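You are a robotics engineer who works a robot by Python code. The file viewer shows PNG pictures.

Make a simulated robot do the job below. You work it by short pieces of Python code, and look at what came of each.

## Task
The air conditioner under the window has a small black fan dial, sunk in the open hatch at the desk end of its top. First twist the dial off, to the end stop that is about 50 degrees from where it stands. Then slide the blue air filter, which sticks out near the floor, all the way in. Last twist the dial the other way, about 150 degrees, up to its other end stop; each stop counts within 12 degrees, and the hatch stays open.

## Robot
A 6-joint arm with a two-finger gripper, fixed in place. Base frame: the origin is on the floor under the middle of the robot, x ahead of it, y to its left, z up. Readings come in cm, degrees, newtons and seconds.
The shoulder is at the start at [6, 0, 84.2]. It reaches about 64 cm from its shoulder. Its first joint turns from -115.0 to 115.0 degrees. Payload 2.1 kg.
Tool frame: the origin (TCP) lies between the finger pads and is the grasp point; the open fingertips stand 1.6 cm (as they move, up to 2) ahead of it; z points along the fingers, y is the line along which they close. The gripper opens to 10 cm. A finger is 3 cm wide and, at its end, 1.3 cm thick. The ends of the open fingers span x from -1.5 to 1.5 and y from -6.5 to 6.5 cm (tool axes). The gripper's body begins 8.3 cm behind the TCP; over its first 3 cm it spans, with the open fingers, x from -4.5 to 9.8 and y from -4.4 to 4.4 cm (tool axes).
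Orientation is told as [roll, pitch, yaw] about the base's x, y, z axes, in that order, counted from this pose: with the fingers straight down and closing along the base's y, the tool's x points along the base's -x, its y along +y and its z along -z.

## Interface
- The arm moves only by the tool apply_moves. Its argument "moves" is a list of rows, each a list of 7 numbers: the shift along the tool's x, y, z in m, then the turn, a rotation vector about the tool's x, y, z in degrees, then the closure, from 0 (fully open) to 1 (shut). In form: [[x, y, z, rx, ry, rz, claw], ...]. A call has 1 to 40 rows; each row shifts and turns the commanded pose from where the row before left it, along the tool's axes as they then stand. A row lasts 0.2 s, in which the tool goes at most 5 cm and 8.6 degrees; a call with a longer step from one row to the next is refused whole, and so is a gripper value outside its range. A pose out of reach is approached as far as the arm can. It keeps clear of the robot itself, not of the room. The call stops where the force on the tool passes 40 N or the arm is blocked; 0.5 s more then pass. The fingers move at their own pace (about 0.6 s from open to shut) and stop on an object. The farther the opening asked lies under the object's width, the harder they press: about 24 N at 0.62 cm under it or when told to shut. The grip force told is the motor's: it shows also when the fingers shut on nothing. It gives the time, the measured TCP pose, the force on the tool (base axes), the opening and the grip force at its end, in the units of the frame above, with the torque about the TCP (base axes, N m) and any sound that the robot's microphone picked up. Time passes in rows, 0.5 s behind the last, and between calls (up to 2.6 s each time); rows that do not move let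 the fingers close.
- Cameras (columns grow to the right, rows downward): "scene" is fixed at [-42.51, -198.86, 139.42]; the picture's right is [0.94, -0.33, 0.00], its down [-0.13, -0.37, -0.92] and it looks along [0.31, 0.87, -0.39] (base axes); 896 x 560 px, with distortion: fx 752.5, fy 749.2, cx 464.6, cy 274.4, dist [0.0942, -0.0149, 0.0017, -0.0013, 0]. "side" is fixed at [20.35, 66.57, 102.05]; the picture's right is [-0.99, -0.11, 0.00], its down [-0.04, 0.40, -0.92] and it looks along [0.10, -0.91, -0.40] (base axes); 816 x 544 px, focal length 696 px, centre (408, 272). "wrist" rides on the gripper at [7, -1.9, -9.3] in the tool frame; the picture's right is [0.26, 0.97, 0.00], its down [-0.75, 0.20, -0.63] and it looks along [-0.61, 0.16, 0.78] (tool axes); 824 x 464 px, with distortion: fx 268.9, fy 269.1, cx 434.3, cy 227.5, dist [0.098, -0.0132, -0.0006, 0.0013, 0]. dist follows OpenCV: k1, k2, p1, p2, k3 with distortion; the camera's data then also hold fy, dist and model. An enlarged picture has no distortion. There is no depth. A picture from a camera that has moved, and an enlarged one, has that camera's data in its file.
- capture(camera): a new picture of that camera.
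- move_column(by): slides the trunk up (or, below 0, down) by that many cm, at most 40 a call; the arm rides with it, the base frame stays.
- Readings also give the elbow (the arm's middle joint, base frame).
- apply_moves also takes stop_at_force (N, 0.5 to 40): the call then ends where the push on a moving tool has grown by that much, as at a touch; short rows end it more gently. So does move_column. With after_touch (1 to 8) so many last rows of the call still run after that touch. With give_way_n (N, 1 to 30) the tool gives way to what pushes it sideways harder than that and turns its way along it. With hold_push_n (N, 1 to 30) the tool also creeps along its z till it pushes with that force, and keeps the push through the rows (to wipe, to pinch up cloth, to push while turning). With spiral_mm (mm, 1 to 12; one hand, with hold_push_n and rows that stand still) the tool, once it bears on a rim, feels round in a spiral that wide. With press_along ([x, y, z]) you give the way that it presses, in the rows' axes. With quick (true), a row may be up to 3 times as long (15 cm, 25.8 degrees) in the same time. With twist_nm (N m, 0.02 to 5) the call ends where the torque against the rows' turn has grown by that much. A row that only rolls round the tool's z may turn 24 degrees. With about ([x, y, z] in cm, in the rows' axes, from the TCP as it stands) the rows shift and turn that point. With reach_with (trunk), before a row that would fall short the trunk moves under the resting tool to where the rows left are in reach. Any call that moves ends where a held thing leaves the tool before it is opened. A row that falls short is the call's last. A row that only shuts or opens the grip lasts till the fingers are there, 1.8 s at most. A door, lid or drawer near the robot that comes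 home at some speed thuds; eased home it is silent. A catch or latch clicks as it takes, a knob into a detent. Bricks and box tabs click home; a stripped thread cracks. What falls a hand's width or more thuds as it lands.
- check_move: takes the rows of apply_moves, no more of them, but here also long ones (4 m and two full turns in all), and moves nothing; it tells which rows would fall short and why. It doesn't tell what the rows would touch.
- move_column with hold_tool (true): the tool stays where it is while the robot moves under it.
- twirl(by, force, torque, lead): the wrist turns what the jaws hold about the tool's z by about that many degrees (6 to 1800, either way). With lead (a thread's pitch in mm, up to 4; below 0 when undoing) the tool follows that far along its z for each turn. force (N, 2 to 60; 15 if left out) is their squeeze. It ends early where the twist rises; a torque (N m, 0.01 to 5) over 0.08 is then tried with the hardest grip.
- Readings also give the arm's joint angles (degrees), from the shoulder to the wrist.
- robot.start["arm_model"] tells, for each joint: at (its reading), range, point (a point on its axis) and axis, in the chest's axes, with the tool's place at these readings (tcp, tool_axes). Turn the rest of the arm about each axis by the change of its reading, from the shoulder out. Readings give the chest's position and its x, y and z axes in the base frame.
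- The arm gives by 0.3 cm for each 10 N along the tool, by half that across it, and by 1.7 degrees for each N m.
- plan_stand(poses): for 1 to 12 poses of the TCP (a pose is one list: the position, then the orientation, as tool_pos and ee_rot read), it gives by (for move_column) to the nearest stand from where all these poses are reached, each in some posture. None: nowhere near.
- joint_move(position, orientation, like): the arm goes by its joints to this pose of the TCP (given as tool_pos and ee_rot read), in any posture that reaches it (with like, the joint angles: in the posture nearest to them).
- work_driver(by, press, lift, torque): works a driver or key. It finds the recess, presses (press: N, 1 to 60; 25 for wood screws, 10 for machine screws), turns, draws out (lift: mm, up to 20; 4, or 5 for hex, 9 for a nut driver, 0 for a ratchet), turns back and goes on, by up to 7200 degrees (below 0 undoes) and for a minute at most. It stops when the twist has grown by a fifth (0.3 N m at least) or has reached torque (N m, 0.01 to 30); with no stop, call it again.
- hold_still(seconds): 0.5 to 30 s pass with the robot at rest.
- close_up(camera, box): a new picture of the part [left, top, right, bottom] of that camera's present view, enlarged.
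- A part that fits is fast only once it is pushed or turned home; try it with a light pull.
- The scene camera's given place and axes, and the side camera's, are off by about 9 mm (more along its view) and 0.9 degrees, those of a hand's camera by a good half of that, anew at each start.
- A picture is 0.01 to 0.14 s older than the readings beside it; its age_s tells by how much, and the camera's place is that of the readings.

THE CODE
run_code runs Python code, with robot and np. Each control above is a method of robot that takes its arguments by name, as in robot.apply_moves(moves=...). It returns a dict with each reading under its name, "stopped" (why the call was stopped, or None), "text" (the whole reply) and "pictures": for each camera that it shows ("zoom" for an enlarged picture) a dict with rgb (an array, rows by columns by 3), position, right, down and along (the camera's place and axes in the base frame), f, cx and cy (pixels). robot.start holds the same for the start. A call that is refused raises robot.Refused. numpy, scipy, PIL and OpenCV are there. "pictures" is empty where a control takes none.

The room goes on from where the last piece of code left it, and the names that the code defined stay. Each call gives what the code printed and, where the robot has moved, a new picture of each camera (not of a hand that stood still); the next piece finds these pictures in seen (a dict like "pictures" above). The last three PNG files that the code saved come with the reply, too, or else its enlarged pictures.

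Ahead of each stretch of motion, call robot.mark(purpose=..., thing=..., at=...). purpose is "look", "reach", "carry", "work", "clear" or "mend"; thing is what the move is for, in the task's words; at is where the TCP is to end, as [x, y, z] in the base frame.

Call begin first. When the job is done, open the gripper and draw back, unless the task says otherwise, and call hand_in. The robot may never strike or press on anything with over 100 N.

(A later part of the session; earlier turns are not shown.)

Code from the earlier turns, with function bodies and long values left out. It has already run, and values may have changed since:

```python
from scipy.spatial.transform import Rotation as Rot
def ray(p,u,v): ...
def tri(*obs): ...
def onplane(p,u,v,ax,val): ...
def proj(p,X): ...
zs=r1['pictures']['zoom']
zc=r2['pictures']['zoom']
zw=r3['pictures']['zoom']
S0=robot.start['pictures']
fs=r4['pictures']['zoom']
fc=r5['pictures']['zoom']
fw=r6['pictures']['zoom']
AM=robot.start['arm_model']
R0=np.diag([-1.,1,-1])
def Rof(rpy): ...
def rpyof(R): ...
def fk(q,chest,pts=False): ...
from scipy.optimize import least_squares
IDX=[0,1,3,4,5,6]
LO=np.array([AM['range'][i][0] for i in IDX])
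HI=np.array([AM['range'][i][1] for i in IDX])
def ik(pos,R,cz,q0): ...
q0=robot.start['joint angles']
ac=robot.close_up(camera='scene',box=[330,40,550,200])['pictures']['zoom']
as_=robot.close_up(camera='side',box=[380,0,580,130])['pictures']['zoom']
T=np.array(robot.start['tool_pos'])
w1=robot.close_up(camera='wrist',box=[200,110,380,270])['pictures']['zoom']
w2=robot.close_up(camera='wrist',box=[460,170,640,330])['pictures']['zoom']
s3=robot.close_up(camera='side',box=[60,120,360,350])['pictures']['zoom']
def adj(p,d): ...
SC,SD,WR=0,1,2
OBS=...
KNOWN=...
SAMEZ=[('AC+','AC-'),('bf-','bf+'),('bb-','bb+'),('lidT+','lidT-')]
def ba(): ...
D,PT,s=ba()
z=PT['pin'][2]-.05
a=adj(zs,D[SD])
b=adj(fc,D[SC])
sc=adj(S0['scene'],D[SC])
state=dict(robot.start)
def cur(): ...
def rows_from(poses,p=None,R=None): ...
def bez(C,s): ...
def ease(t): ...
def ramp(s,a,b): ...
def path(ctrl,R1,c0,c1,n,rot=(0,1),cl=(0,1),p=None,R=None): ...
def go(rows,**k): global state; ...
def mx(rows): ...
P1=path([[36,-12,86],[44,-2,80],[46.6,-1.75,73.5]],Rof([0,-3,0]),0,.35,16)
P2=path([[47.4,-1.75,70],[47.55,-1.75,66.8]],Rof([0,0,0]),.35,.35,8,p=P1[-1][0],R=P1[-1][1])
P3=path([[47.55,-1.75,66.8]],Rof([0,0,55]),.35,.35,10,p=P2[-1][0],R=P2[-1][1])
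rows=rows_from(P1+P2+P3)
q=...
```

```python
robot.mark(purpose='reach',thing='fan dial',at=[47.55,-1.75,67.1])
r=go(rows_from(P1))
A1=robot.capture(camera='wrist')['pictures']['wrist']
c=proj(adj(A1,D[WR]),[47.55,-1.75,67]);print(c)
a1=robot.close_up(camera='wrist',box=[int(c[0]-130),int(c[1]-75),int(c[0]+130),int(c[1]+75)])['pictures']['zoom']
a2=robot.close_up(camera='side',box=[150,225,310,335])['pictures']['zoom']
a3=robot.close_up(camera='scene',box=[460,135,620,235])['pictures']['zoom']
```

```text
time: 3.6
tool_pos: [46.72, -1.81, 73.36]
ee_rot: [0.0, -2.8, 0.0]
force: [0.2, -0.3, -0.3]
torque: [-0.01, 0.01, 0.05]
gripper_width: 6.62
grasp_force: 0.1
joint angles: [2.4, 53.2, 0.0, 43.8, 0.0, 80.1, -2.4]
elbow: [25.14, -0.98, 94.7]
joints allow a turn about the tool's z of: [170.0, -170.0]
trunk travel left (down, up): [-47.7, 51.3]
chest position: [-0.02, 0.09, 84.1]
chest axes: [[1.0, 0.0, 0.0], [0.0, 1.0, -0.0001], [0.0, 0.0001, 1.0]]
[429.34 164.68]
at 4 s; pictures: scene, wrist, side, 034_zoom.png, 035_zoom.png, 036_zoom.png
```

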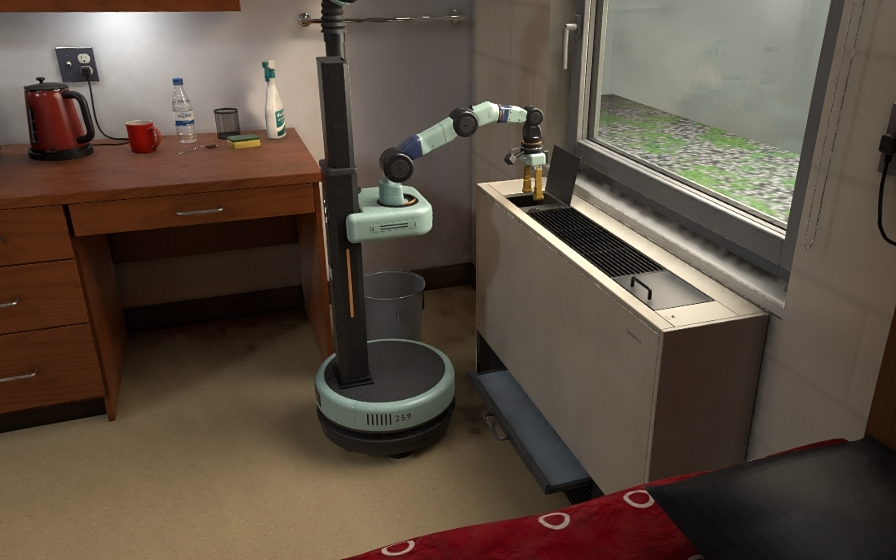

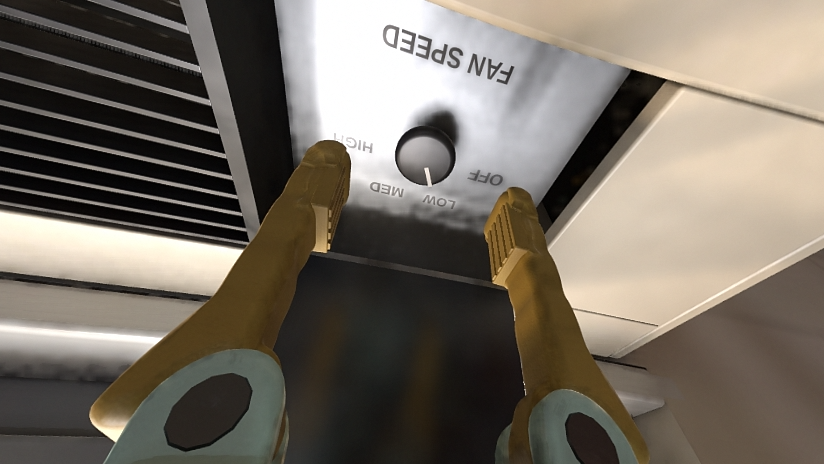

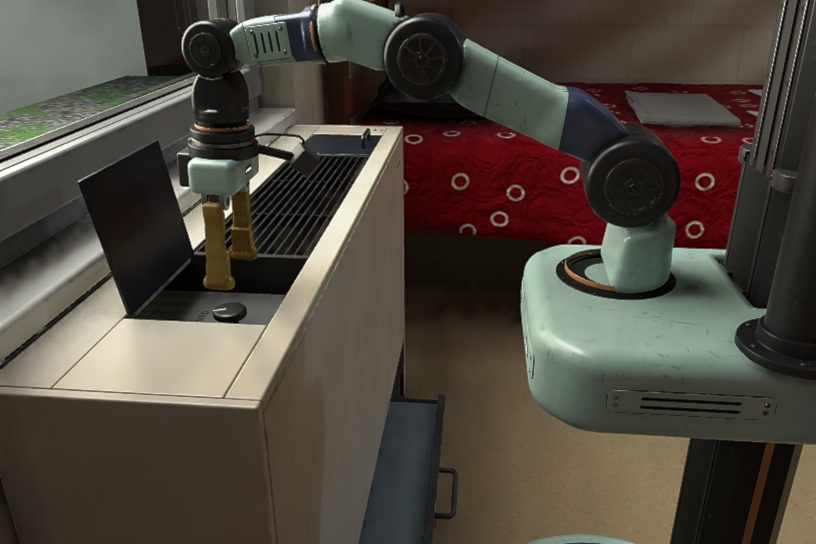

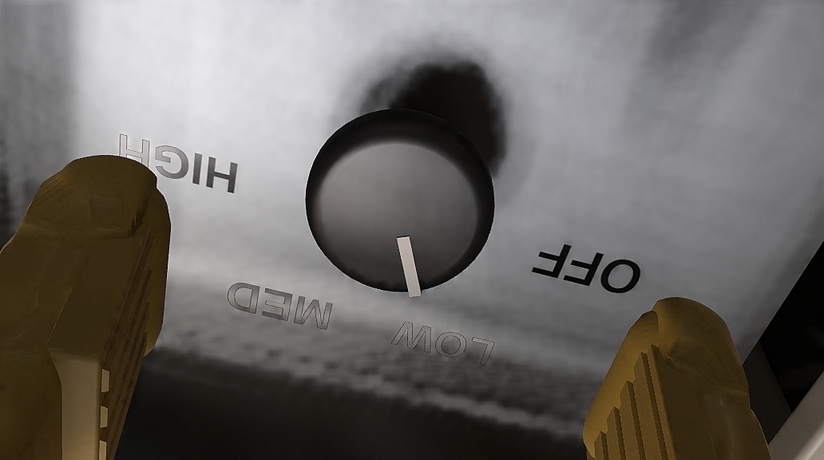

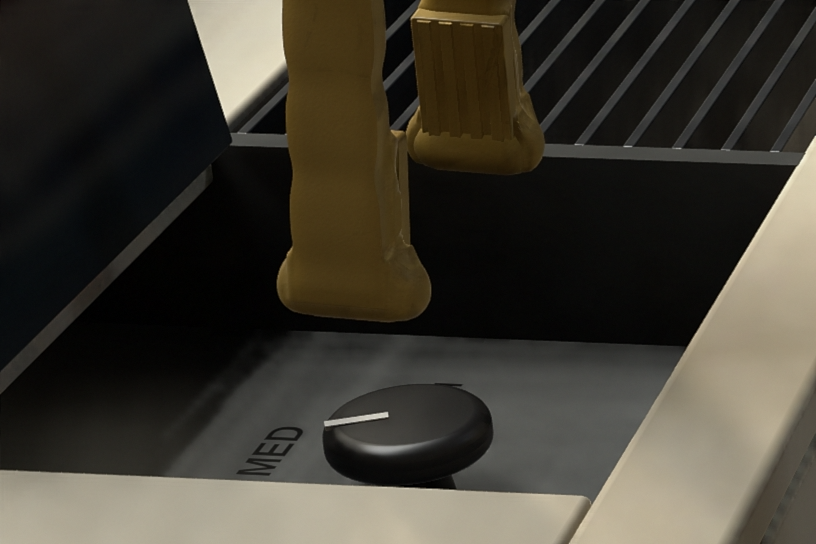

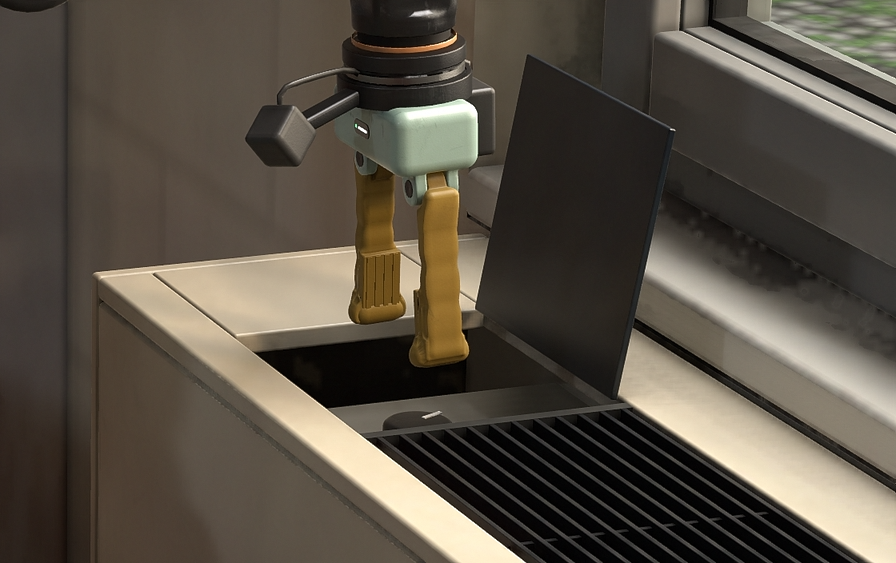

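```python
OBS['pin'].append((WR,a1,403.5,237));OBS['pout'].append((WR,a1,415,296))
OBS['hatchN+'].append((WR,A1,682,86))
OBS['MED_D']=[(SD,zs,302,313),(WR,a1,243,297),(WR,zw,257,270)]
OBS['MED_E']=[(SD,zs,288,331),(WR,a1,275,304),(WR,zw,271,272.5)]
T1,RT1=cur();RT0=Rof(robot.start['ee_rot'])
def ba2():
    names=list(OBS)
    X0=np.array([tri(*[(adj(p,D[c]),u,v) for c,p,u,v in OBS[n]])[0] for n in names])
    def f(x):
        Dd=x[:18].reshape(3,6);k,dl,z0,z1,z2,zt,dl2=x[18:25];X=x[25:].reshape(-1,3);r=[]
        r+=list(Dd[0]/[.6,.6,1,.55,.55,.55])+list(Dd[1]/[.6,.6,1,.55,.55,.55])+list(Dd[2]/[.3,.3,.5,.3,.3,.3])
        r+=[(k-.5)/.1,dl/.6,(z0+1.7)/1,(z1+1.7)/1,(z2-1.2)/.5,(zt-1.9)/.1,dl2/.3]
        for n,P in zip(names,X):
            for c,p,u,v in OBS[n]:
                r+=list((proj(adj(p,Dd[c]),P)-[u,v])/(p['f']/[752,696,269][c]*0.5))
        K=list(KNOWN)
        for j,(l,rr) in enumerate(zip([(409,281),(411,316),(414,349),(416,380)],[(390,257),(371,283),(354,307),(337,330)])):
            K.append((WR,w1,*l,T+RT0@[(1.5-j)*k,-5-dl,z0]));K.append((WR,w2,*rr,T+RT0@[(1.5-j)*k,5+dl,z0]))
        for j,uv in enumerate([(487,27),(466,25),(445,23),(423,21)]):
            K.append((SD,a2,*uv,T1+RT1@[(1.5-j)*k,-3.31-dl2,z1]))
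        K.append((SD,a2,465,137,T1+RT1@[0,-3.31+dl2,z2]))
        K+=[(SC,a3,378,320,T1+RT1@[0,4.05,zt]),(SC,a3,439,363,T1+RT1@[0,-4.05,zt])]
        for c,p,u,v,P in K:
            r+=list((proj(adj(p,Dd[c]),P)-[u,v])/(p['f']/[752,696,269][c]*0.5))
        for a_,b_ in SAMEZ+[('pin','pout'),('MED_D','MED_E')]: r.append((X[names.index(a_),2]-X[names.index(b_),2])/.1)
        return np.array(r)
    s=least_squares(f,np.r_[D.ravel(),.5,0,-1.7,-1.7,1.2,1.9,0,X0.ravel()],loss='soft_l1')
    return s.x[:18].reshape(3,6),dict(zip(names,s.x[25:].reshape(-1,3))),s
D,PT,s=ba2()
print(D,s.x[18:25],np.sqrt(np.mean(s.fun**2)),np.abs(s.fun).max())
for n in PT: print(n,PT[n])
z=PT['pin'][2]-.05;w=adj(a1,D[WR]);a=adj(zs,D[SD])
print('side centre',onplane(a,435,292,2,z),onplane(a,435.5,314,2,z-.55))
for dz in (.45,.55,.65):
    E=np.array([onplane(w,u,v,2,z-dz) for u,v in [(306,202),(494,203),(400,109),(400,292)]]);print(E,E[:2].mean(0),E[2:].mean(0),np.linalg.norm(E[0]-E[1]))
d=PT['pout']-PT['pin'];print('pointer',np.degrees(np.arctan2(d[1],d[0])))
zf=PT['MED_D'][2]
for n,uv in dict(OFF=(588,269),LOW=(443,344),MED=(280,305),HIGH=(178,164)).items(): print(n,onplane(w,*uv,2,zf))
print('floor corner',onplane(adj(A1,D[WR]),632,70,1,PT['hatchN+'][1]-.2))
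```

```text
[[-0.04 -0.04  0.2  -0.32 -0.42  0.04]
 [ 0.02 -0.31  0.07 -0.15  0.62  0.43]
 [ 0.53  0.17  0.4   0.18 -0.06 -0.16]] [ 0.5  -0.75 -1.98 -1.9   0.98  1.92 -0.11] 0.3866257257102508 1.7707949004049033
pin [47.92 -1.6  66.96]
pout [49.22 -1.04 66.96]
lidT+ [57.25  6.86 84.02]
lidT- [ 57.18 -10.26  84.02]
lidB+ [54.7   6.76 69.94]
lidB- [ 54.72 -10.28  69.95]
hatchN+ [40.44  7.01 69.72]
AC+ [37.02 20.18 69.91]
AC- [ 37.08 -86.79  69.88]
hr- [ 25.2  -39.15  15.17]
hr+ [ 25.26 -27.16  15.1 ]
hc- [ 22.27 -38.8   15.29]
hc+ [ 22.22 -27.57  15.09]
bf- [ 25.35 -62.33  16.6 ]
bb- [ 26.79 -62.39  16.56]
bf+ [25.44 -3.97 16.58]
bb+ [26.86 -4.02 16.56]
MED_D [51.82 -4.79 64.68]
MED_E [51.83 -4.   64.66]
side centre [47.54 -1.78 66.91] [47.61 -1.84 66.36]
[[47.96 -3.64 66.46]
 [46.96  0.01 66.46]
 [45.62 -2.26 66.46]
 [49.52 -1.31 66.46]] [47.46 -1.82 66.46] [47.57 -1.79 66.46] 3.789707800011329
[[48.01 -3.65 66.36]
 [47.01  0.03 66.36]
 [45.66 -2.26 66.36]
 [49.58 -1.3  66.36]] [47.51 -1.81 66.36] [47.62 -1.78 66.36] 3.813895778866579
[[48.06 -3.65 66.26]
 [47.06  0.05 66.26]
 [45.7  -2.25 66.26]
 [49.64 -1.29 66.26]] [47.56 -1.8  66.26] [47.67 -1.77 66.26] 3.83808375772183
pointer 23.644977502691802
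OFF [48.82  3.03 64.68]
LOW [51.86  0.32 64.68]
MED [51.81 -3.87 64.68]
HIGH [48.76 -6.56 64.68]
floor corner [40.59  6.81 66.53]
at 4 s; pictures: none, as the robot has not moved
```

```python
G=np.array([47.53,-1.8,67.05])
robot.mark(purpose='reach',thing='fan dial',at=list(G))
r=go(rows_from(path([[47.4,-1.8,70],G],Rof([0,0,0]),.35,.35,7)),stop_at_force=8)
b1=robot.close_up(camera='wrist',box=[300,140,560,290])['pictures']['zoom']
b2=robot.close_up(camera='side',box=[150,225,310,335])['pictures']['zoom']
```

```text
time: 6.7
tool_pos: [47.53, -1.83, 67.14]
ee_rot: [0.3, -0.1, -0.1]
force: [-0.6, 1.0, -0.7]
torque: [0.02, -0.02, 0.01]
gripper_width: 6.62
grasp_force: 0.0
joint angles: [2.5, 65.6, 0.0, 36.7, 0.2, 77.6, -2.6]
elbow: [27.03, -1.08, 90.75]
joints allow a turn about the tool's z of: [170.0, -170.0]
trunk travel left (down, up): [-47.7, 51.3]
chest position: [-0.01, 0.09, 84.1]
chest axes: [[1.0, 0.0, -0.0002], [0.0, 1.0, -0.0001], [0.0002, 0.0001, 1.0]]
at 7 s; pictures: scene, wrist, side, 039_zoom.png, 040_zoom.png
```

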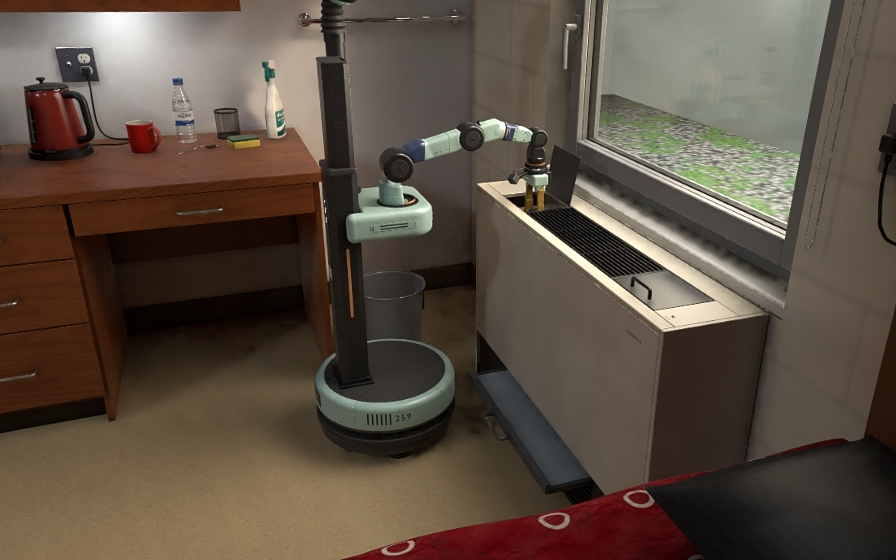

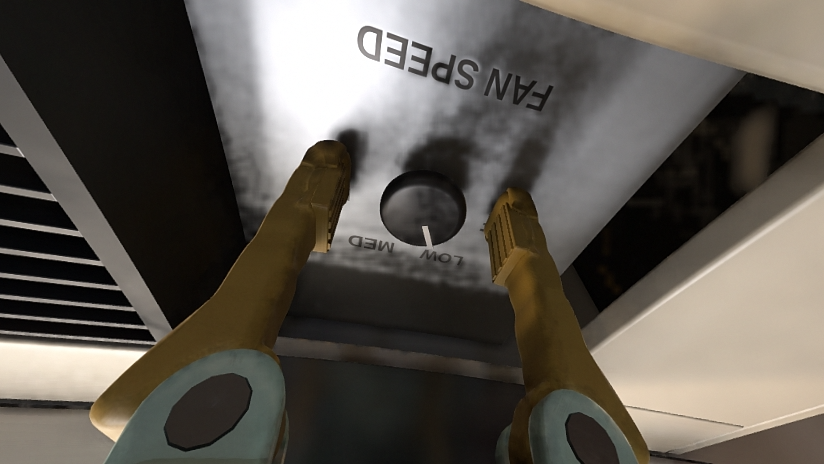

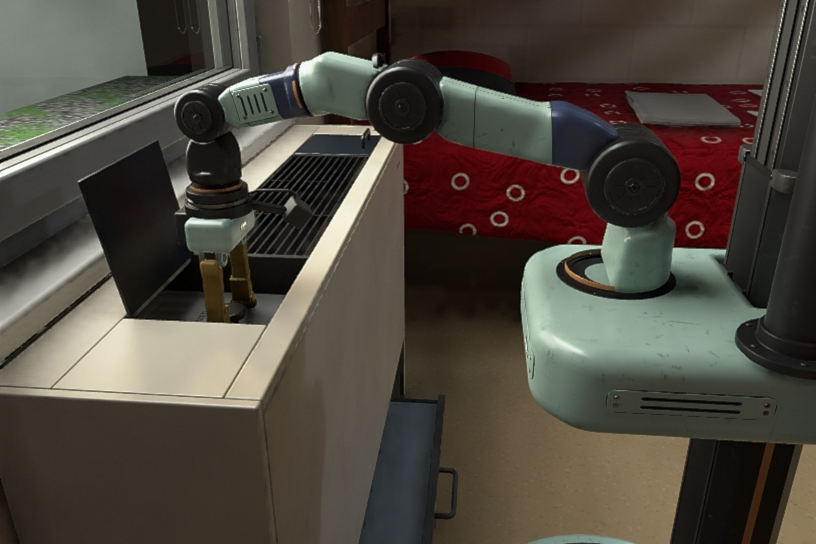

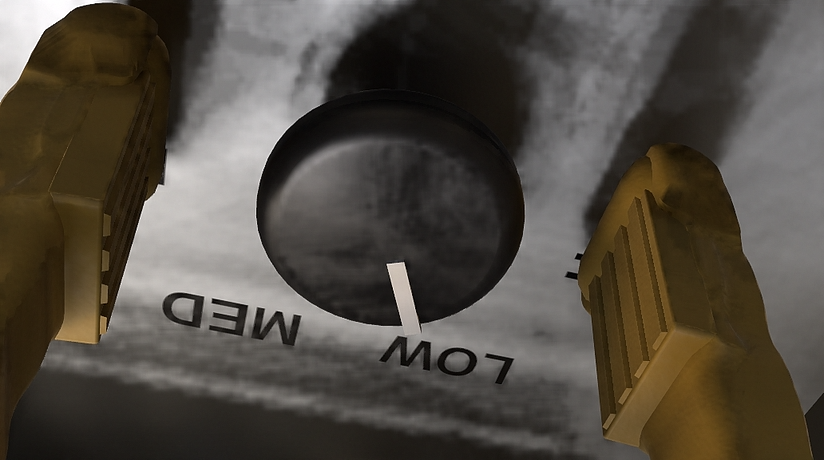

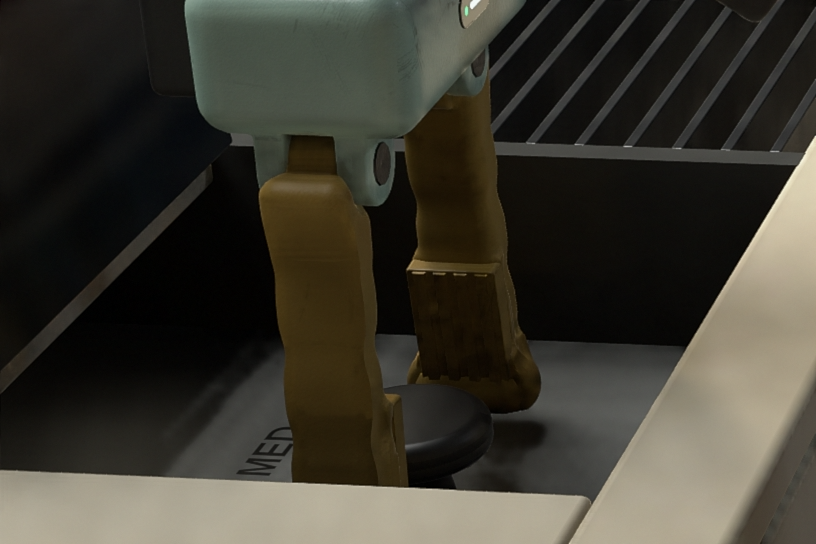

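```python
w2_=adj(b1,D[WR])
print(tri((w,403.5,237),(w2_,395,263),(a,413,293)),tri((w,415,296),(w2_,411.5,334),(a,343,302)))
E=np.array([onplane(w2_,u,v,2,66.36) for u,v in [(256,212),(524,212)]]);print(E,E.mean(0),np.linalg.norm(E[0]-E[1]))
if np.linalg.norm(E.mean(0)[:2]-cur()[0][:2])<.3:
    robot.mark(purpose='reach',thing='fan dial',at=list(G))
    r=go([[0,0,0.001,0,0,0,.68],[0,0,0,0,0,0,.68]])
    b1=robot.close_up(camera='wrist',box=[300,140,560,290])['pictures']['zoom']
    b2=robot.close_up(camera='side',box=[150,225,310,335])['pictures']['zoom']
```

```text
(array([47.97, -1.6 , 66.98]), [0.05, 0.09, 0.03]) (array([49.25, -1.03, 67.  ]), [0.05, 0.07, 0.02])
[[48.17 -3.65 66.36]
 [47.16  0.09 66.36]] [47.67 -1.78 66.36] 3.8753304939159645
time: 7.6
tool_pos: [47.44, -1.75, 66.89]
ee_rot: [0.3, 0.0, -0.1]
force: [-2.5, 3.7, 0.8]
torque: [0.04, 0.04, 0.01]
gripper_width: 3.3
grasp_force: 6.7
joint angles: [2.5, 66.2, 0.0, 35.9, 0.2, 77.9, -2.6]
elbow: [27.23, -0.96, 90.48]
joints allow a turn about the tool's z of: [170.0, -170.0]
trunk travel left (down, up): [-47.7, 51.3]
chest position: [-0.05, 0.13, 84.1]
chest axes: [[1.0, 0.0002, 0.0003], [-0.0002, 1.0, -0.0007], [-0.0003, 0.0007, 1.0]]
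at 8 s; pictures: scene, wrist, side, 043_zoom.png, 044_zoom.png
```

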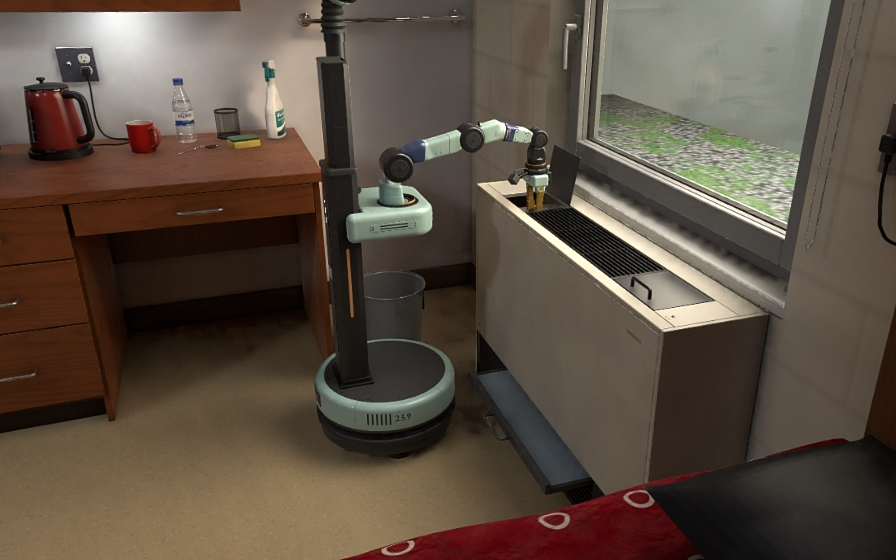

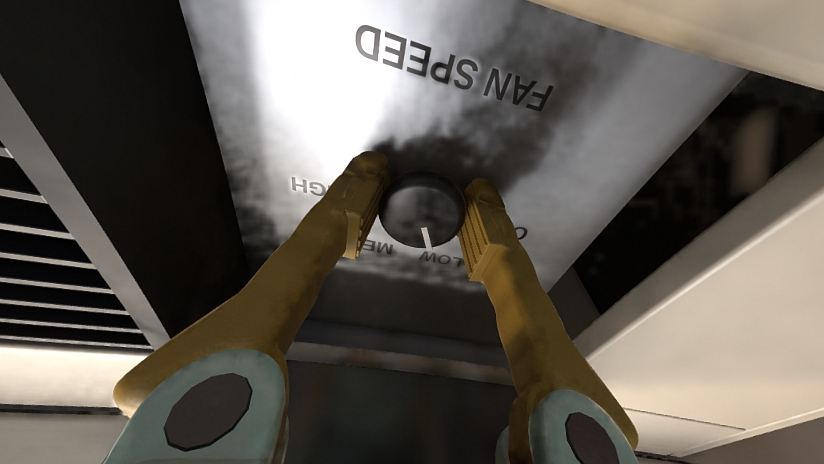

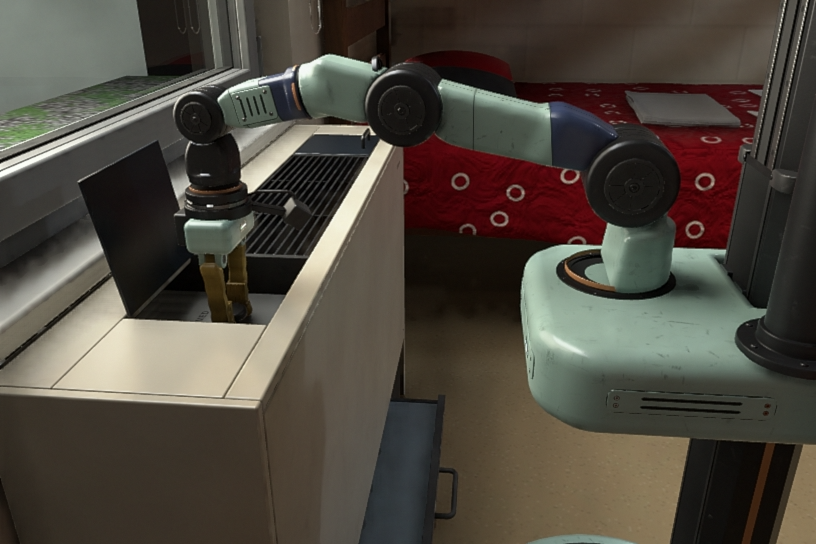

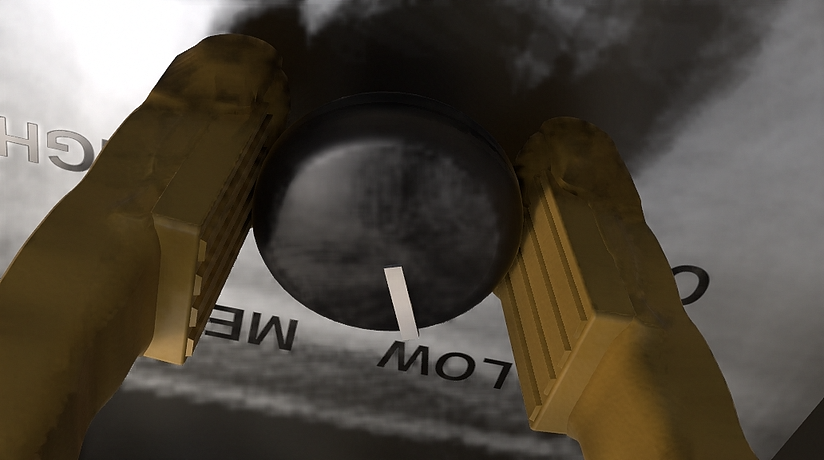

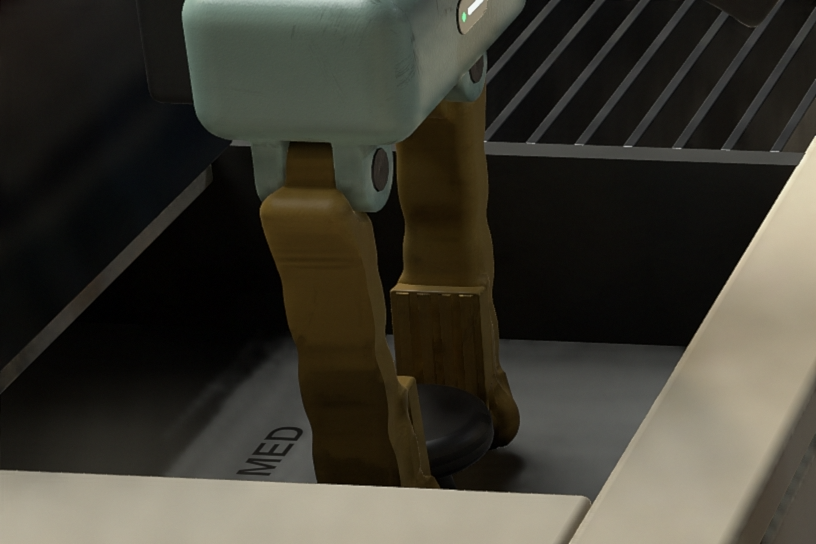

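```python
robot.mark(purpose='work',thing='fan dial',at=list(G))
rows=[[0,0,0,0,0,0,.75]]+[[0,0,0,0,0,-d,.75] for d in (4,7,8,8,8,6,4,3,2,2,2)]
r=go(rows,twist_nm=0.4);print(r['stopped'])
b1=robot.close_up(camera='wrist',box=[300,140,560,290])['pictures']['zoom']
b2=robot.close_up(camera='side',box=[150,225,310,335])['pictures']['zoom']
```

```text
time: 10.4
tool_pos: [47.53, -1.75, 66.99]
ee_rot: [-0.1, 0.0, 50.1]
force: [1.9, -0.6, -0.2]
torque: [-0.09, -0.03, -0.02]
gripper_width: 3.35
grasp_force: 23.2
joint angles: [2.5, 65.9, 0.0, 36.6, 0.0, 77.5, -52.6]
elbow: [26.88, -0.88, 90.61]
joints allow a turn about the tool's z of: [220.0, -120.0]
trunk travel left (down, up): [-47.7, 51.3]
chest position: [0.01, 0.08, 84.1]
chest axes: [[1.0, 0.0, -0.0004], [0.0, 1.0, 0.0], [0.0004, 0.0, 1.0]]
stopped in row 12: the torque grew by the amount asked; the commanded pose is now the measured one
stopped in row 12: the torque grew by the amount asked; the commanded pose is now the measured one
at 10 s; pictures: scene, wrist, side, 047_zoom.png, 048_zoom.png
```

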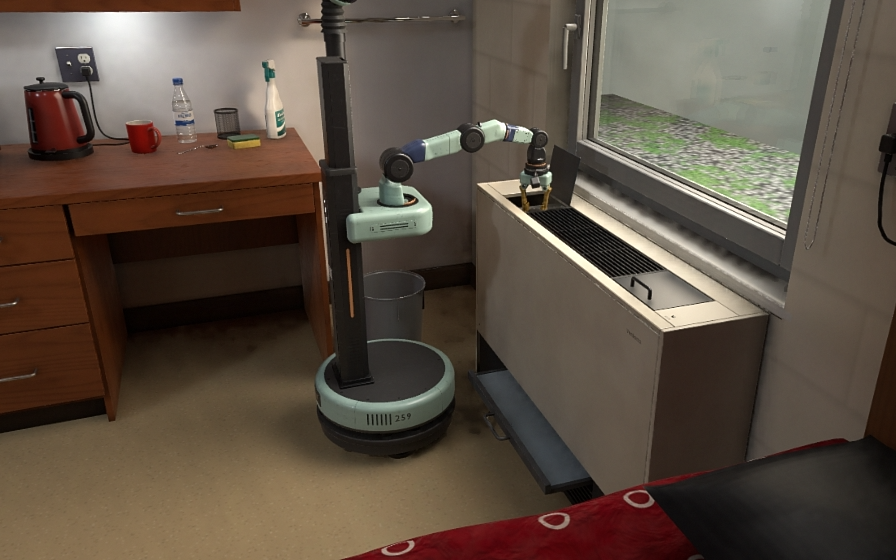

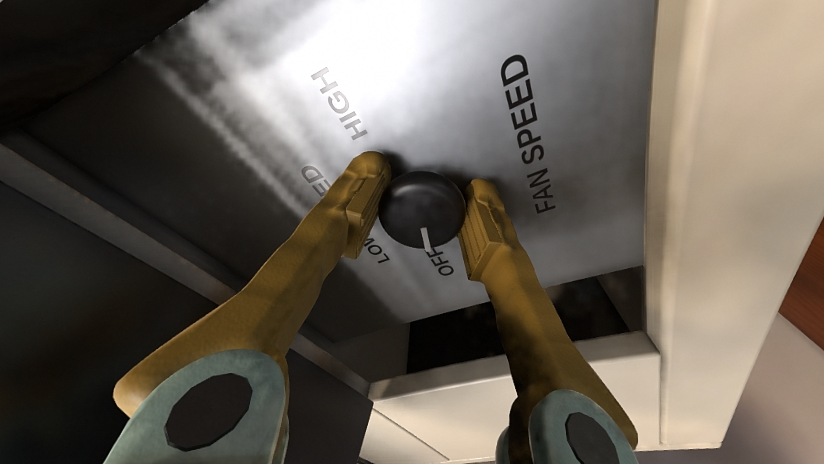

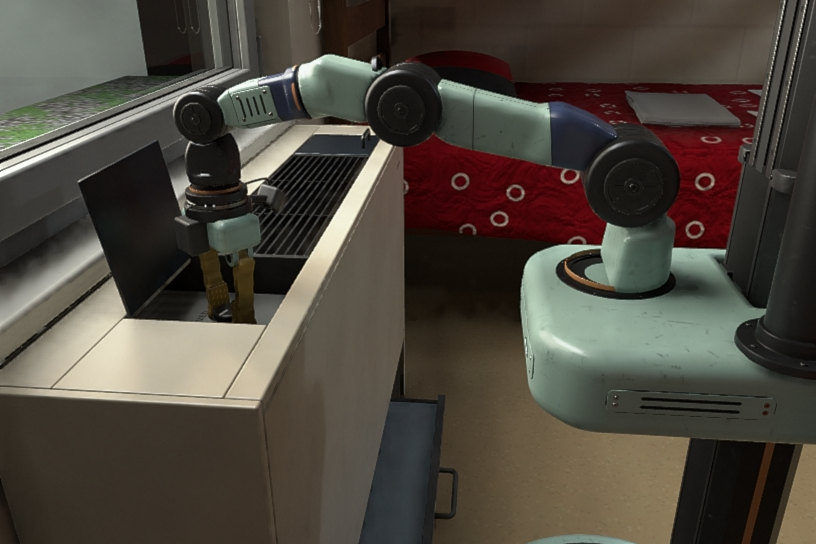

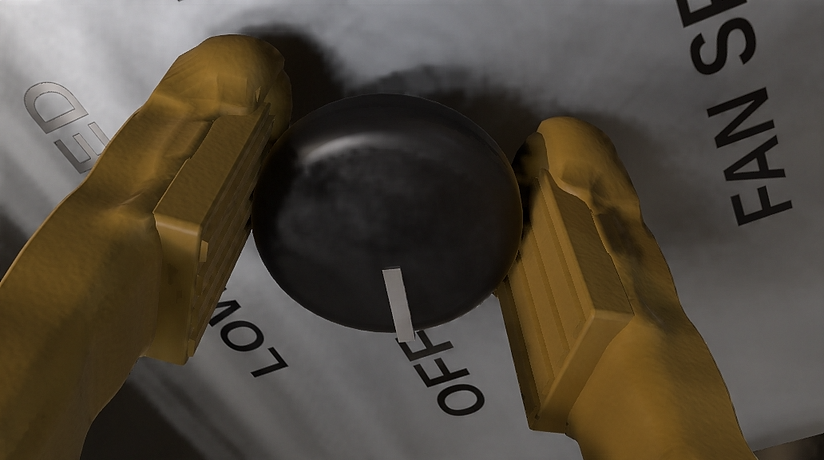

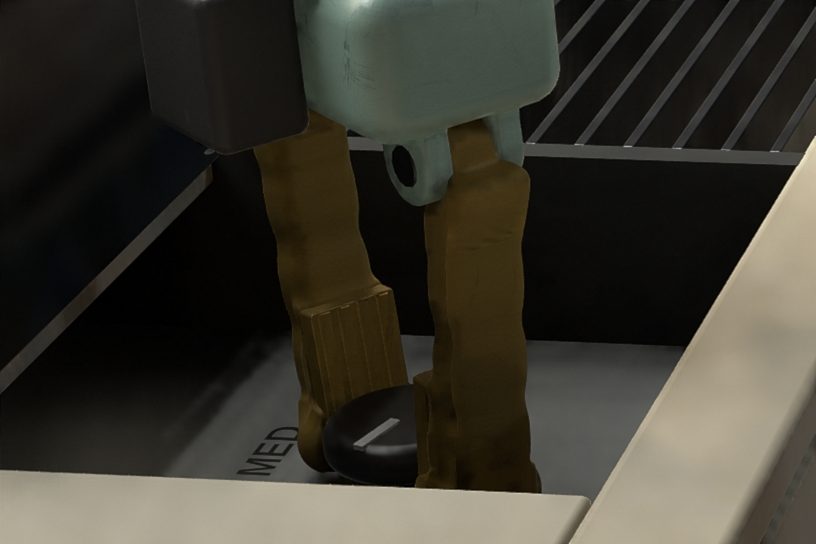

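```python
w3=adj(b1,D[WR]);d=onplane(w3,406,341,2,66.98)-onplane(w3,391,268.5,2,66.98);print('pointer',np.degrees(np.arctan2(d[1],d[0])))
print('handle mid',onplane(adj(fs,D[SD]),539,378,2,15.15),onplane(adj(fw,D[WR]),384,50,2,15.15), 'front',onplane(adj(fs,D[SD]),548,378,2,15.15))
H=np.array([21.45,-33.15,15.15])
for pitch,yaw in ((-45,0),(-60,0),(-70,0),(-60,-15)):
    Q=Rof([0,pitch,yaw]);q=[90,80,0,70,-60,60,-30]
    print(pitch,yaw)
    for dx in (-3,0,6,12,15):
        P=H+[dx,0,0]-2.0*Q[:,2];q,e=ik(P,Q,44.2,q);pp=fk(q,np.array([0,0,44.2]),True)[2]
        print('  ',P,q,round(e,2),'wrist',pp[5],'cam',P+Q@[9.8,-2,-10])
```

```text
pointer 72.69729307563523
handle mid [ 22.07 -32.89  15.15] [ 21.99 -33.17  15.15] front [ 21.58 -32.94  15.15]
-45 0
   [ 17.04 -33.15  16.56] [  97.76   70.44    0.     82.42   59.8    54.16 -146.09] 0.0 wrist [  1.48 -33.15  32.12] cam [  3.04 -35.15  16.71]
   [ 20.04 -33.15  16.56] [  92.62   69.99    0.     83.68   64.11   51.74 -145.63] 0.0 wrist [  4.48 -33.15  32.12] cam [  6.04 -35.15  16.71]
   [ 26.04 -33.15  16.56] [  82.3    70.43    0.     82.45   71.21   47.75 -142.36] 0.0 wrist [ 10.48 -33.15  32.12] cam [ 12.04 -35.15  16.71]
   [ 32.04 -33.15  16.56] [  72.45   72.77    0.     76.02   74.71   44.34 -135.  ] 0.0 wrist [ 16.48 -33.15  32.12] cam [ 18.04 -35.15  16.71]
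   [ 35.04 -33.15  16.56] [  67.87   74.85    0.     70.56   74.45   42.84 -129.32] 0.0 wrist [ 19.48 -33.15  32.12] cam [ 21.04 -35.15  16.71]
-60 0
   [ 16.72 -33.15  16.15] [ 104.11   83.95    0.     67.96   63.33   70.03 -150.92] 0.0 wrist [ -2.34 -33.15  27.15] cam [  3.16 -35.15  12.66]
   [ 19.72 -33.15  16.15] [  99.14   82.81    0.     71.22   68.15   67.1  -152.  ] 0.0 wrist [  0.66 -33.15  27.15] cam [  6.16 -35.15  12.66]
   [ 25.72 -33.15  16.15] [  88.85   82.08    0.     73.37   77.49   62.49 -152.06] 0.0 wrist [  6.66 -33.15  27.15] cam [ 12.16 -35.15  12.66]
   [ 31.72 -33.15  16.15] [  78.63   83.24    0.     69.97   85.08   58.45 -148.75] 0.0 wrist [ 12.66 -33.15  27.15] cam [ 18.16 -35.15  12.66]
   [ 34.72 -33.15  16.15] [  73.74   84.66    0.     65.99   87.66   56.32 -145.54] 0.0 wrist [ 15.66 -33.15  27.15] cam [ 21.16 -35.15  12.66]
-70 0
   [ 16.57 -33.15  15.83] [ 106.95   96.27    0.     51.58   65.27   81.73 -149.05] 0.0 wrist [ -4.1  -33.15  23.36] cam [  3.82 -35.15  10.05]
   [ 19.57 -33.15  15.83] [ 102.09   94.28    0.     56.93   69.84   78.18 -151.23] 0.0 wrist [ -1.1  -33.15  23.36] cam [  6.82 -35.15  10.05]
   [ 25.57 -33.15  15.83] [  91.9    92.64    0.     61.54   79.31   72.89 -152.89] 0.0 wrist [  4.9  -33.15  23.36] cam [ 12.82 -35.15  10.05]
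   [ 31.57 -33.15  15.83] [  81.59   93.37    0.     59.46   87.9    68.47 -150.93] 0.0 wrist [ 10.9  -33.15  23.36] cam [ 18.82 -35.15  10.05]
   [ 34.57 -33.15  15.83] [  76.6    94.71    0.     55.75   91.3    66.12 -148.36] 0.0 wrist [ 13.9  -33.15  23.36] cam [ 21.82 -35.15  10.05]
-60 -15
   [ 16.78 -32.7   16.15] [ 105.35   76.6     0.     92.22   83.26   60.7  -167.14] 0.0 wrist [ -1.63 -27.77  27.15] cam [  3.16 -31.12  12.66]
   [ 19.78 -32.7   16.15] [  99.45   76.05    0.     94.62   90.09   59.54 -169.2 ] 0.0 wrist [  1.37 -27.77  27.15] cam [  6.16 -31.12  12.66]
   [ 25.78 -32.7   16.15] [  87.16   75.78    0.     95.89  102.96   57.78 -170.6 ] 0.0 wrist [  7.37 -27.77  27.15] cam [ 12.16 -31.12  12.66]
   [ 31.78 -32.7   16.15] [  75.12   76.54    0.     92.47  113.59   55.04 -168.35] 0.0 wrist [ 13.37 -27.77  27.15] cam [ 18.16 -31.12  12.66]
   [ 34.78 -32.7   16.15] [  69.51   77.42    0.     88.94  117.71   52.81 -166.04] 0.0 wrist [ 16.37 -27.77  27.15] cam [ 21.16 -31.12  12.66]
at 10 s; pictures: none, as the robot has not moved
```

```python
QF=Rof([0,-58,0])
PRE=H+[-3,0,0]-2.0*QF[:,2]
p,R=cur()
UP=PRE+[0,0,40]
ctrl=[[47.5,-1.75,80],[46,-2,86],[26,-20,82],[19,-33,70],UP]
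def spaced(ctrl,p,n):
    ss=np.linspace(0,1,400);pts=np.array([bez([p]+list(ctrl),s) for s in ss]);L=np.r_[0,np.cumsum(np.linalg.norm(np.diff(pts,axis=0),axis=1))]
    t=(np.arange(n)+.5)/n;v=np.minimum(1,np.minimum(t,1-t)/.2);u=np.cumsum(v)/v.sum()
    return [np.array([np.interp(x*L[-1],L,pts[:,k]) for k in range(3)]) for x in u],u,L[-1]
def path2(ctrl,R1,c0,c1,n,rot=(0,1),cl=(0,1),p=None,R=None):
    if p is None: p,R=cur()
    pts,u,L=spaced(ctrl,p,n);rv=Rot.from_matrix(R.T@R1).as_rotvec()
    return [(P,R@Rot.from_rotvec(rv*ramp(s,*rot)).as_matrix(),c0+(c1-c0)*ramp(s,*cl)) for P,s in zip(pts,u)]
ctrl=[[47.3,-1.75,76],[46,-2,82],[26,-18,80],[19,-33,68],UP]
PO=path2(ctrl,QF,.42,1,24,rot=(.06,1),cl=(.3,.8))
def report(PP,cz,q):
    for P,Q,c in PP:
        q,e=ik(P,Q,cz,q);pp=fk(q,np.array([0,0,cz]),True)[2]
        print(P,rpyof(Q).round(0),q.round(0),round(e,2),'wr',pp[5].round(0),'cam',(P+Q@[9.8,-2,-10]).round(0),round(c,2))
report(PO,84.2,state['joint angles'])
rowsO=[[0,0,0,0,0,0,.42]]+rows_from(PO);print(mx(rowsO))
print(robot.check_move(moves=rowsO)['text'])
```

```text
[47.52 -1.75 67.31] [-0.  0. 50.] [  2.  66.   0.  36.  -0.  78. -52.] 0.0 wr [47. -2. 89.] cam [ 43. -11.  77.] 0.42
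[47.48 -1.76 68.29] [-0.  0. 50.] [  2.  65.   0.  34.  -0.  81. -52.] 0.0 wr [47. -2. 90.] cam [ 43. -11.  78.] 0.42
[47.35 -1.81 69.9 ] [-0.  0. 50.] [  2.  64.   0.  31.  -0.  84. -53.] 0.0 wr [47. -2. 92.] cam [ 43. -11.  80.] 0.42
[46.92 -2.06 72.11] [-1. -2. 49.] [  3.  57.   0.  40.   1.  82. -52.] 0.0 wr [46. -2. 94.] cam [ 42. -11.  82.] 0.42
[45.71 -2.93 74.59] [-2. -4. 47.] [  5.  46.   0.  55.   2.  75. -52.] 0.0 wr [44. -4. 97.] cam [ 40. -12.  84.] 0.42
[43.72 -4.53 76.34] [-3. -8. 44.] [  9.  35.   0.  70.   4.  68. -55.] 0.0 wr [41. -6. 98.] cam [ 37. -13.  85.] 0.42
[41.47 -6.48 77.21] [ -4. -11.  42.] [ 14.  26.   0.  83.   7.  62. -59.] 0.0 wr [37. -8. 99.] cam [ 34. -15.  85.] 0.42
[39.19 -8.57 77.49] [ -5. -14.  39.] [ 20.  19.   0.  94.  11.  56. -65.] 0.0 wr [ 34. -10.  99.] cam [ 31. -17.  85.] 0.42
[ 36.94 -10.72  77.37] [ -6. -17.  37.] [ 28.  14.   0. 103.  16.  52. -73.] 0.0 wr [ 30. -13.  98.] cam [ 28. -19.  84.] 0.47
[ 34.75 -12.89  76.95] [ -6. -20.  35.] [ 36.  11.   0. 110.  23.  48. -83.] 0.0 wr [ 27. -15.  97.] cam [ 25. -21.  83.] 0.53
[ 32.63 -15.07  76.28] [ -7. -24.  32.] [ 44.  10.   0. 115.  30.  47. -94.] 0.0 wr [ 24. -17.  96.] cam [ 22. -23.  82.] 0.59
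[ 30.59 -17.24  75.4 ] [ -7. -27.  30.] [  53.   11.    0.  118.   37.   46. -106.] 0.0 wr [ 21. -20.  95.] cam [ 19. -25.  80.] 0.65
[ 28.63 -19.4   74.32] [ -8. -30.  28.] [  62.   13.    0.  120.   43.   47. -118.] 0.0 wr [ 18. -22.  93.] cam [ 17. -26.  78.] 0.71
[ 26.76 -21.54  73.05] [ -8. -34.  25.] [  70.   18.    0.  119.   48.   48. -128.] 0.0 wr [ 15. -24.  91.] cam [ 15. -28.  76.] 0.77
[ 24.98 -23.63  71.58] [ -8. -37.  23.] [  77.   24.    0.  117.   52.   50. -136.] 0.0 wr [ 12. -26.  89.] cam [ 12. -30.  74.] 0.83
[ 23.31 -25.65  69.91] [ -7. -40.  20.] [  84.   31.    0.  114.   55.   53. -142.] 0.0 wr [  9. -28.  87.] cam [ 10. -31.  71.] 0.89
[ 21.75 -27.58  68.03] [ -7. -43.  17.] [  89.   39.    0.  108.   57.   55. -147.] 0.0 wr [  7. -29.  84.] cam [  8. -32.  69.] 0.95
[ 20.33 -29.36  65.92] [ -6. -47.  14.] [  93.   48.    0.  102.   58.   58. -149.] 0.0 wr [  4. -31.  81.] cam [  7. -34.  66.] 1.0
[ 19.07 -30.94  63.55] [ -5. -50.  11.] [  97.   56.    0.   94.   60.   61. -151.] 0.0 wr [  2. -32.  78.] cam [  5. -35.  63.] 1.0
[ 18.06 -32.13  61.09] [ -4. -53.   7.] [  99.   65.    0.   86.   61.   63. -151.] 0.0 wr [  1. -33.  74.] cam [  4. -35.  59.] 1.0
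[ 17.41 -32.79  59.02] [ -2. -55.   4.] [ 101.   72.    0.   79.   62.   65. -151.] 0.0 wr [ -1. -33.  72.] cam [  4. -35.  57.] 1.0
[ 17.02 -33.07  57.48] [ -1. -57.   2.] [ 102.   78.    0.   74.   62.   67. -151.] 0.0 wr [ -1. -33.  70.] cam [  3. -35.  55.] 1.0
[ 16.82 -33.14  56.53] [ -0. -58.   0.] [ 103.   81.    0.   71.   63.   68. -151.] 0.0 wr [ -2. -33.  68.] cam [  3. -35.  54.] 1.0
[ 16.75 -33.15  56.21] [ -0. -58.   0.] [ 103.   82.    0.   70.   63.   68. -151.] 0.0 wr [ -2. -33.  68.] cam [  3. -35.  53.] 1.0
(np.float64(3.1108110737932853), np.float64(4.162351818816915))
every row is in reach
at 10 s; pictures: scene, wrist, side
```

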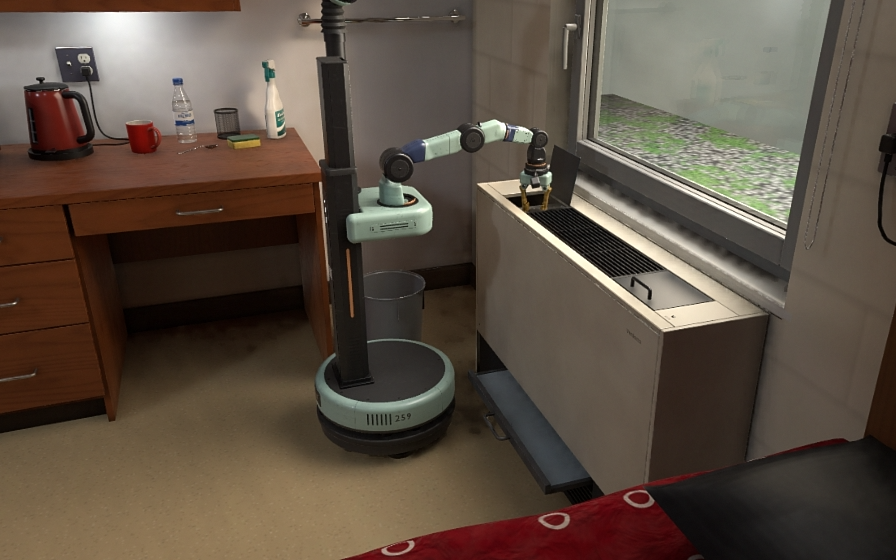

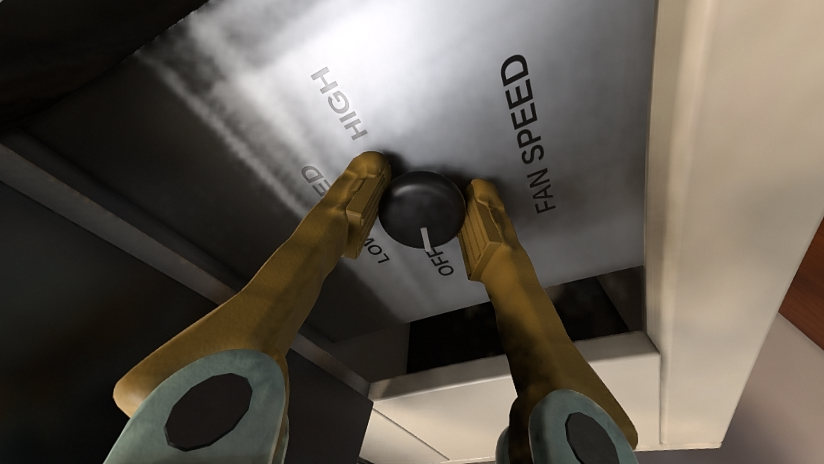

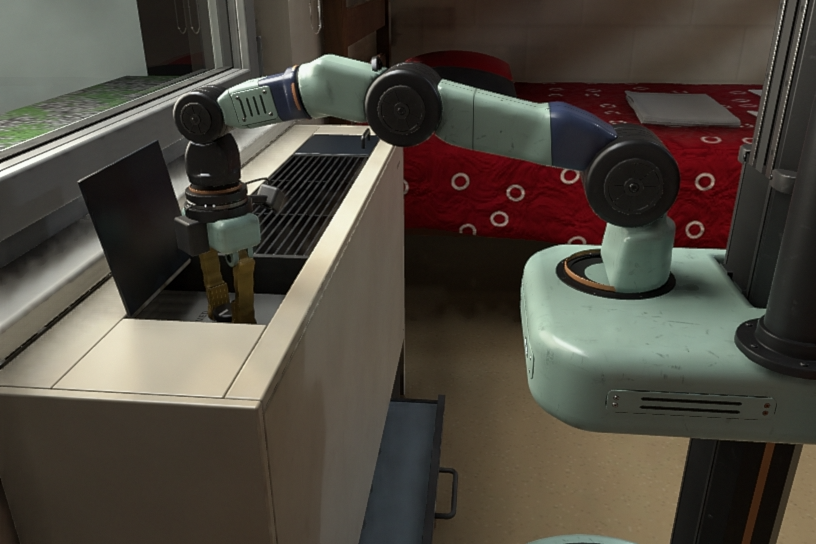

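```python
robot.mark(purpose='clear',thing='fan dial',at=list(cur()[0]))
r=go([[0,0,0,0,0,0,.42]])
ctrl=[[47.3,-1.75,77],[46,-3,82],[31,-23,80],[19,-33,68],UP]
PO=path2(ctrl,QF,.42,1,24,rot=(.04,1),cl=(.3,.8))
rowsO=rows_from(PO);ck=robot.check_move(moves=rowsO)['text'];print(ck)
if 'every row' in ck and r['gripper_width']>5:
    robot.mark(purpose='reach',thing='blue air filter',at=list(PRE))
    r=go(rowsO)
    robot.close_up(camera='side',box=[150,255,300,355])
```

```text
time: 11.2
tool_pos: [47.53, -1.73, 66.98]
ee_rot: [-0.1, 0.0, 50.1]
force: [-1.1, 0.2, 0.4]
mean force: [0.57, -0.13, 0.01]
torque: [0.0, 0.0, 0.0]
gripper_width: 5.76
grasp_force: 0.1
joint angles: [2.5, 66.1, 0.0, 36.2, 0.0, 77.7, -52.6]
elbow: [27.16, -1.22, 90.19]
joints allow a turn about the tool's z of: [220.0, -120.0]
trunk travel left (down, up): [-47.7, 51.3]
chest position: [-0.02, 0.09, 84.1]
chest axes: [[1.0, 0.0001, -0.0001], [-0.0001, 1.0, -0.0001], [0.0001, 0.0001, 1.0]]
every row is in reach
time: 16.3
tool_pos: [16.85, -33.3, 56.14]
ee_rot: [0.1, -58.0, 0.1]
force: [0.3, 0.1, 0.2]
torque: [0.02, 0.0, 0.0]
gripper_width: 0.0
grasp_force: 23.0
joint angles: [103.2, 82.3, 0.0, 69.3, 62.7, 68.0, -150.0]
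elbow: [1.32, -21.29, 84.27]
joints allow a turn about the tool's z of: [320.0, -20.0]
trunk travel left (down, up): [-47.7, 51.3]
chest position: [-0.02, 0.07, 84.1]
chest axes: [[1.0, 0.0, 0.0], [0.0, 1.0, 0.0], [0.0, 0.0, 1.0]]
at 16 s; pictures: scene, wrist, side, 055_zoom.png
```

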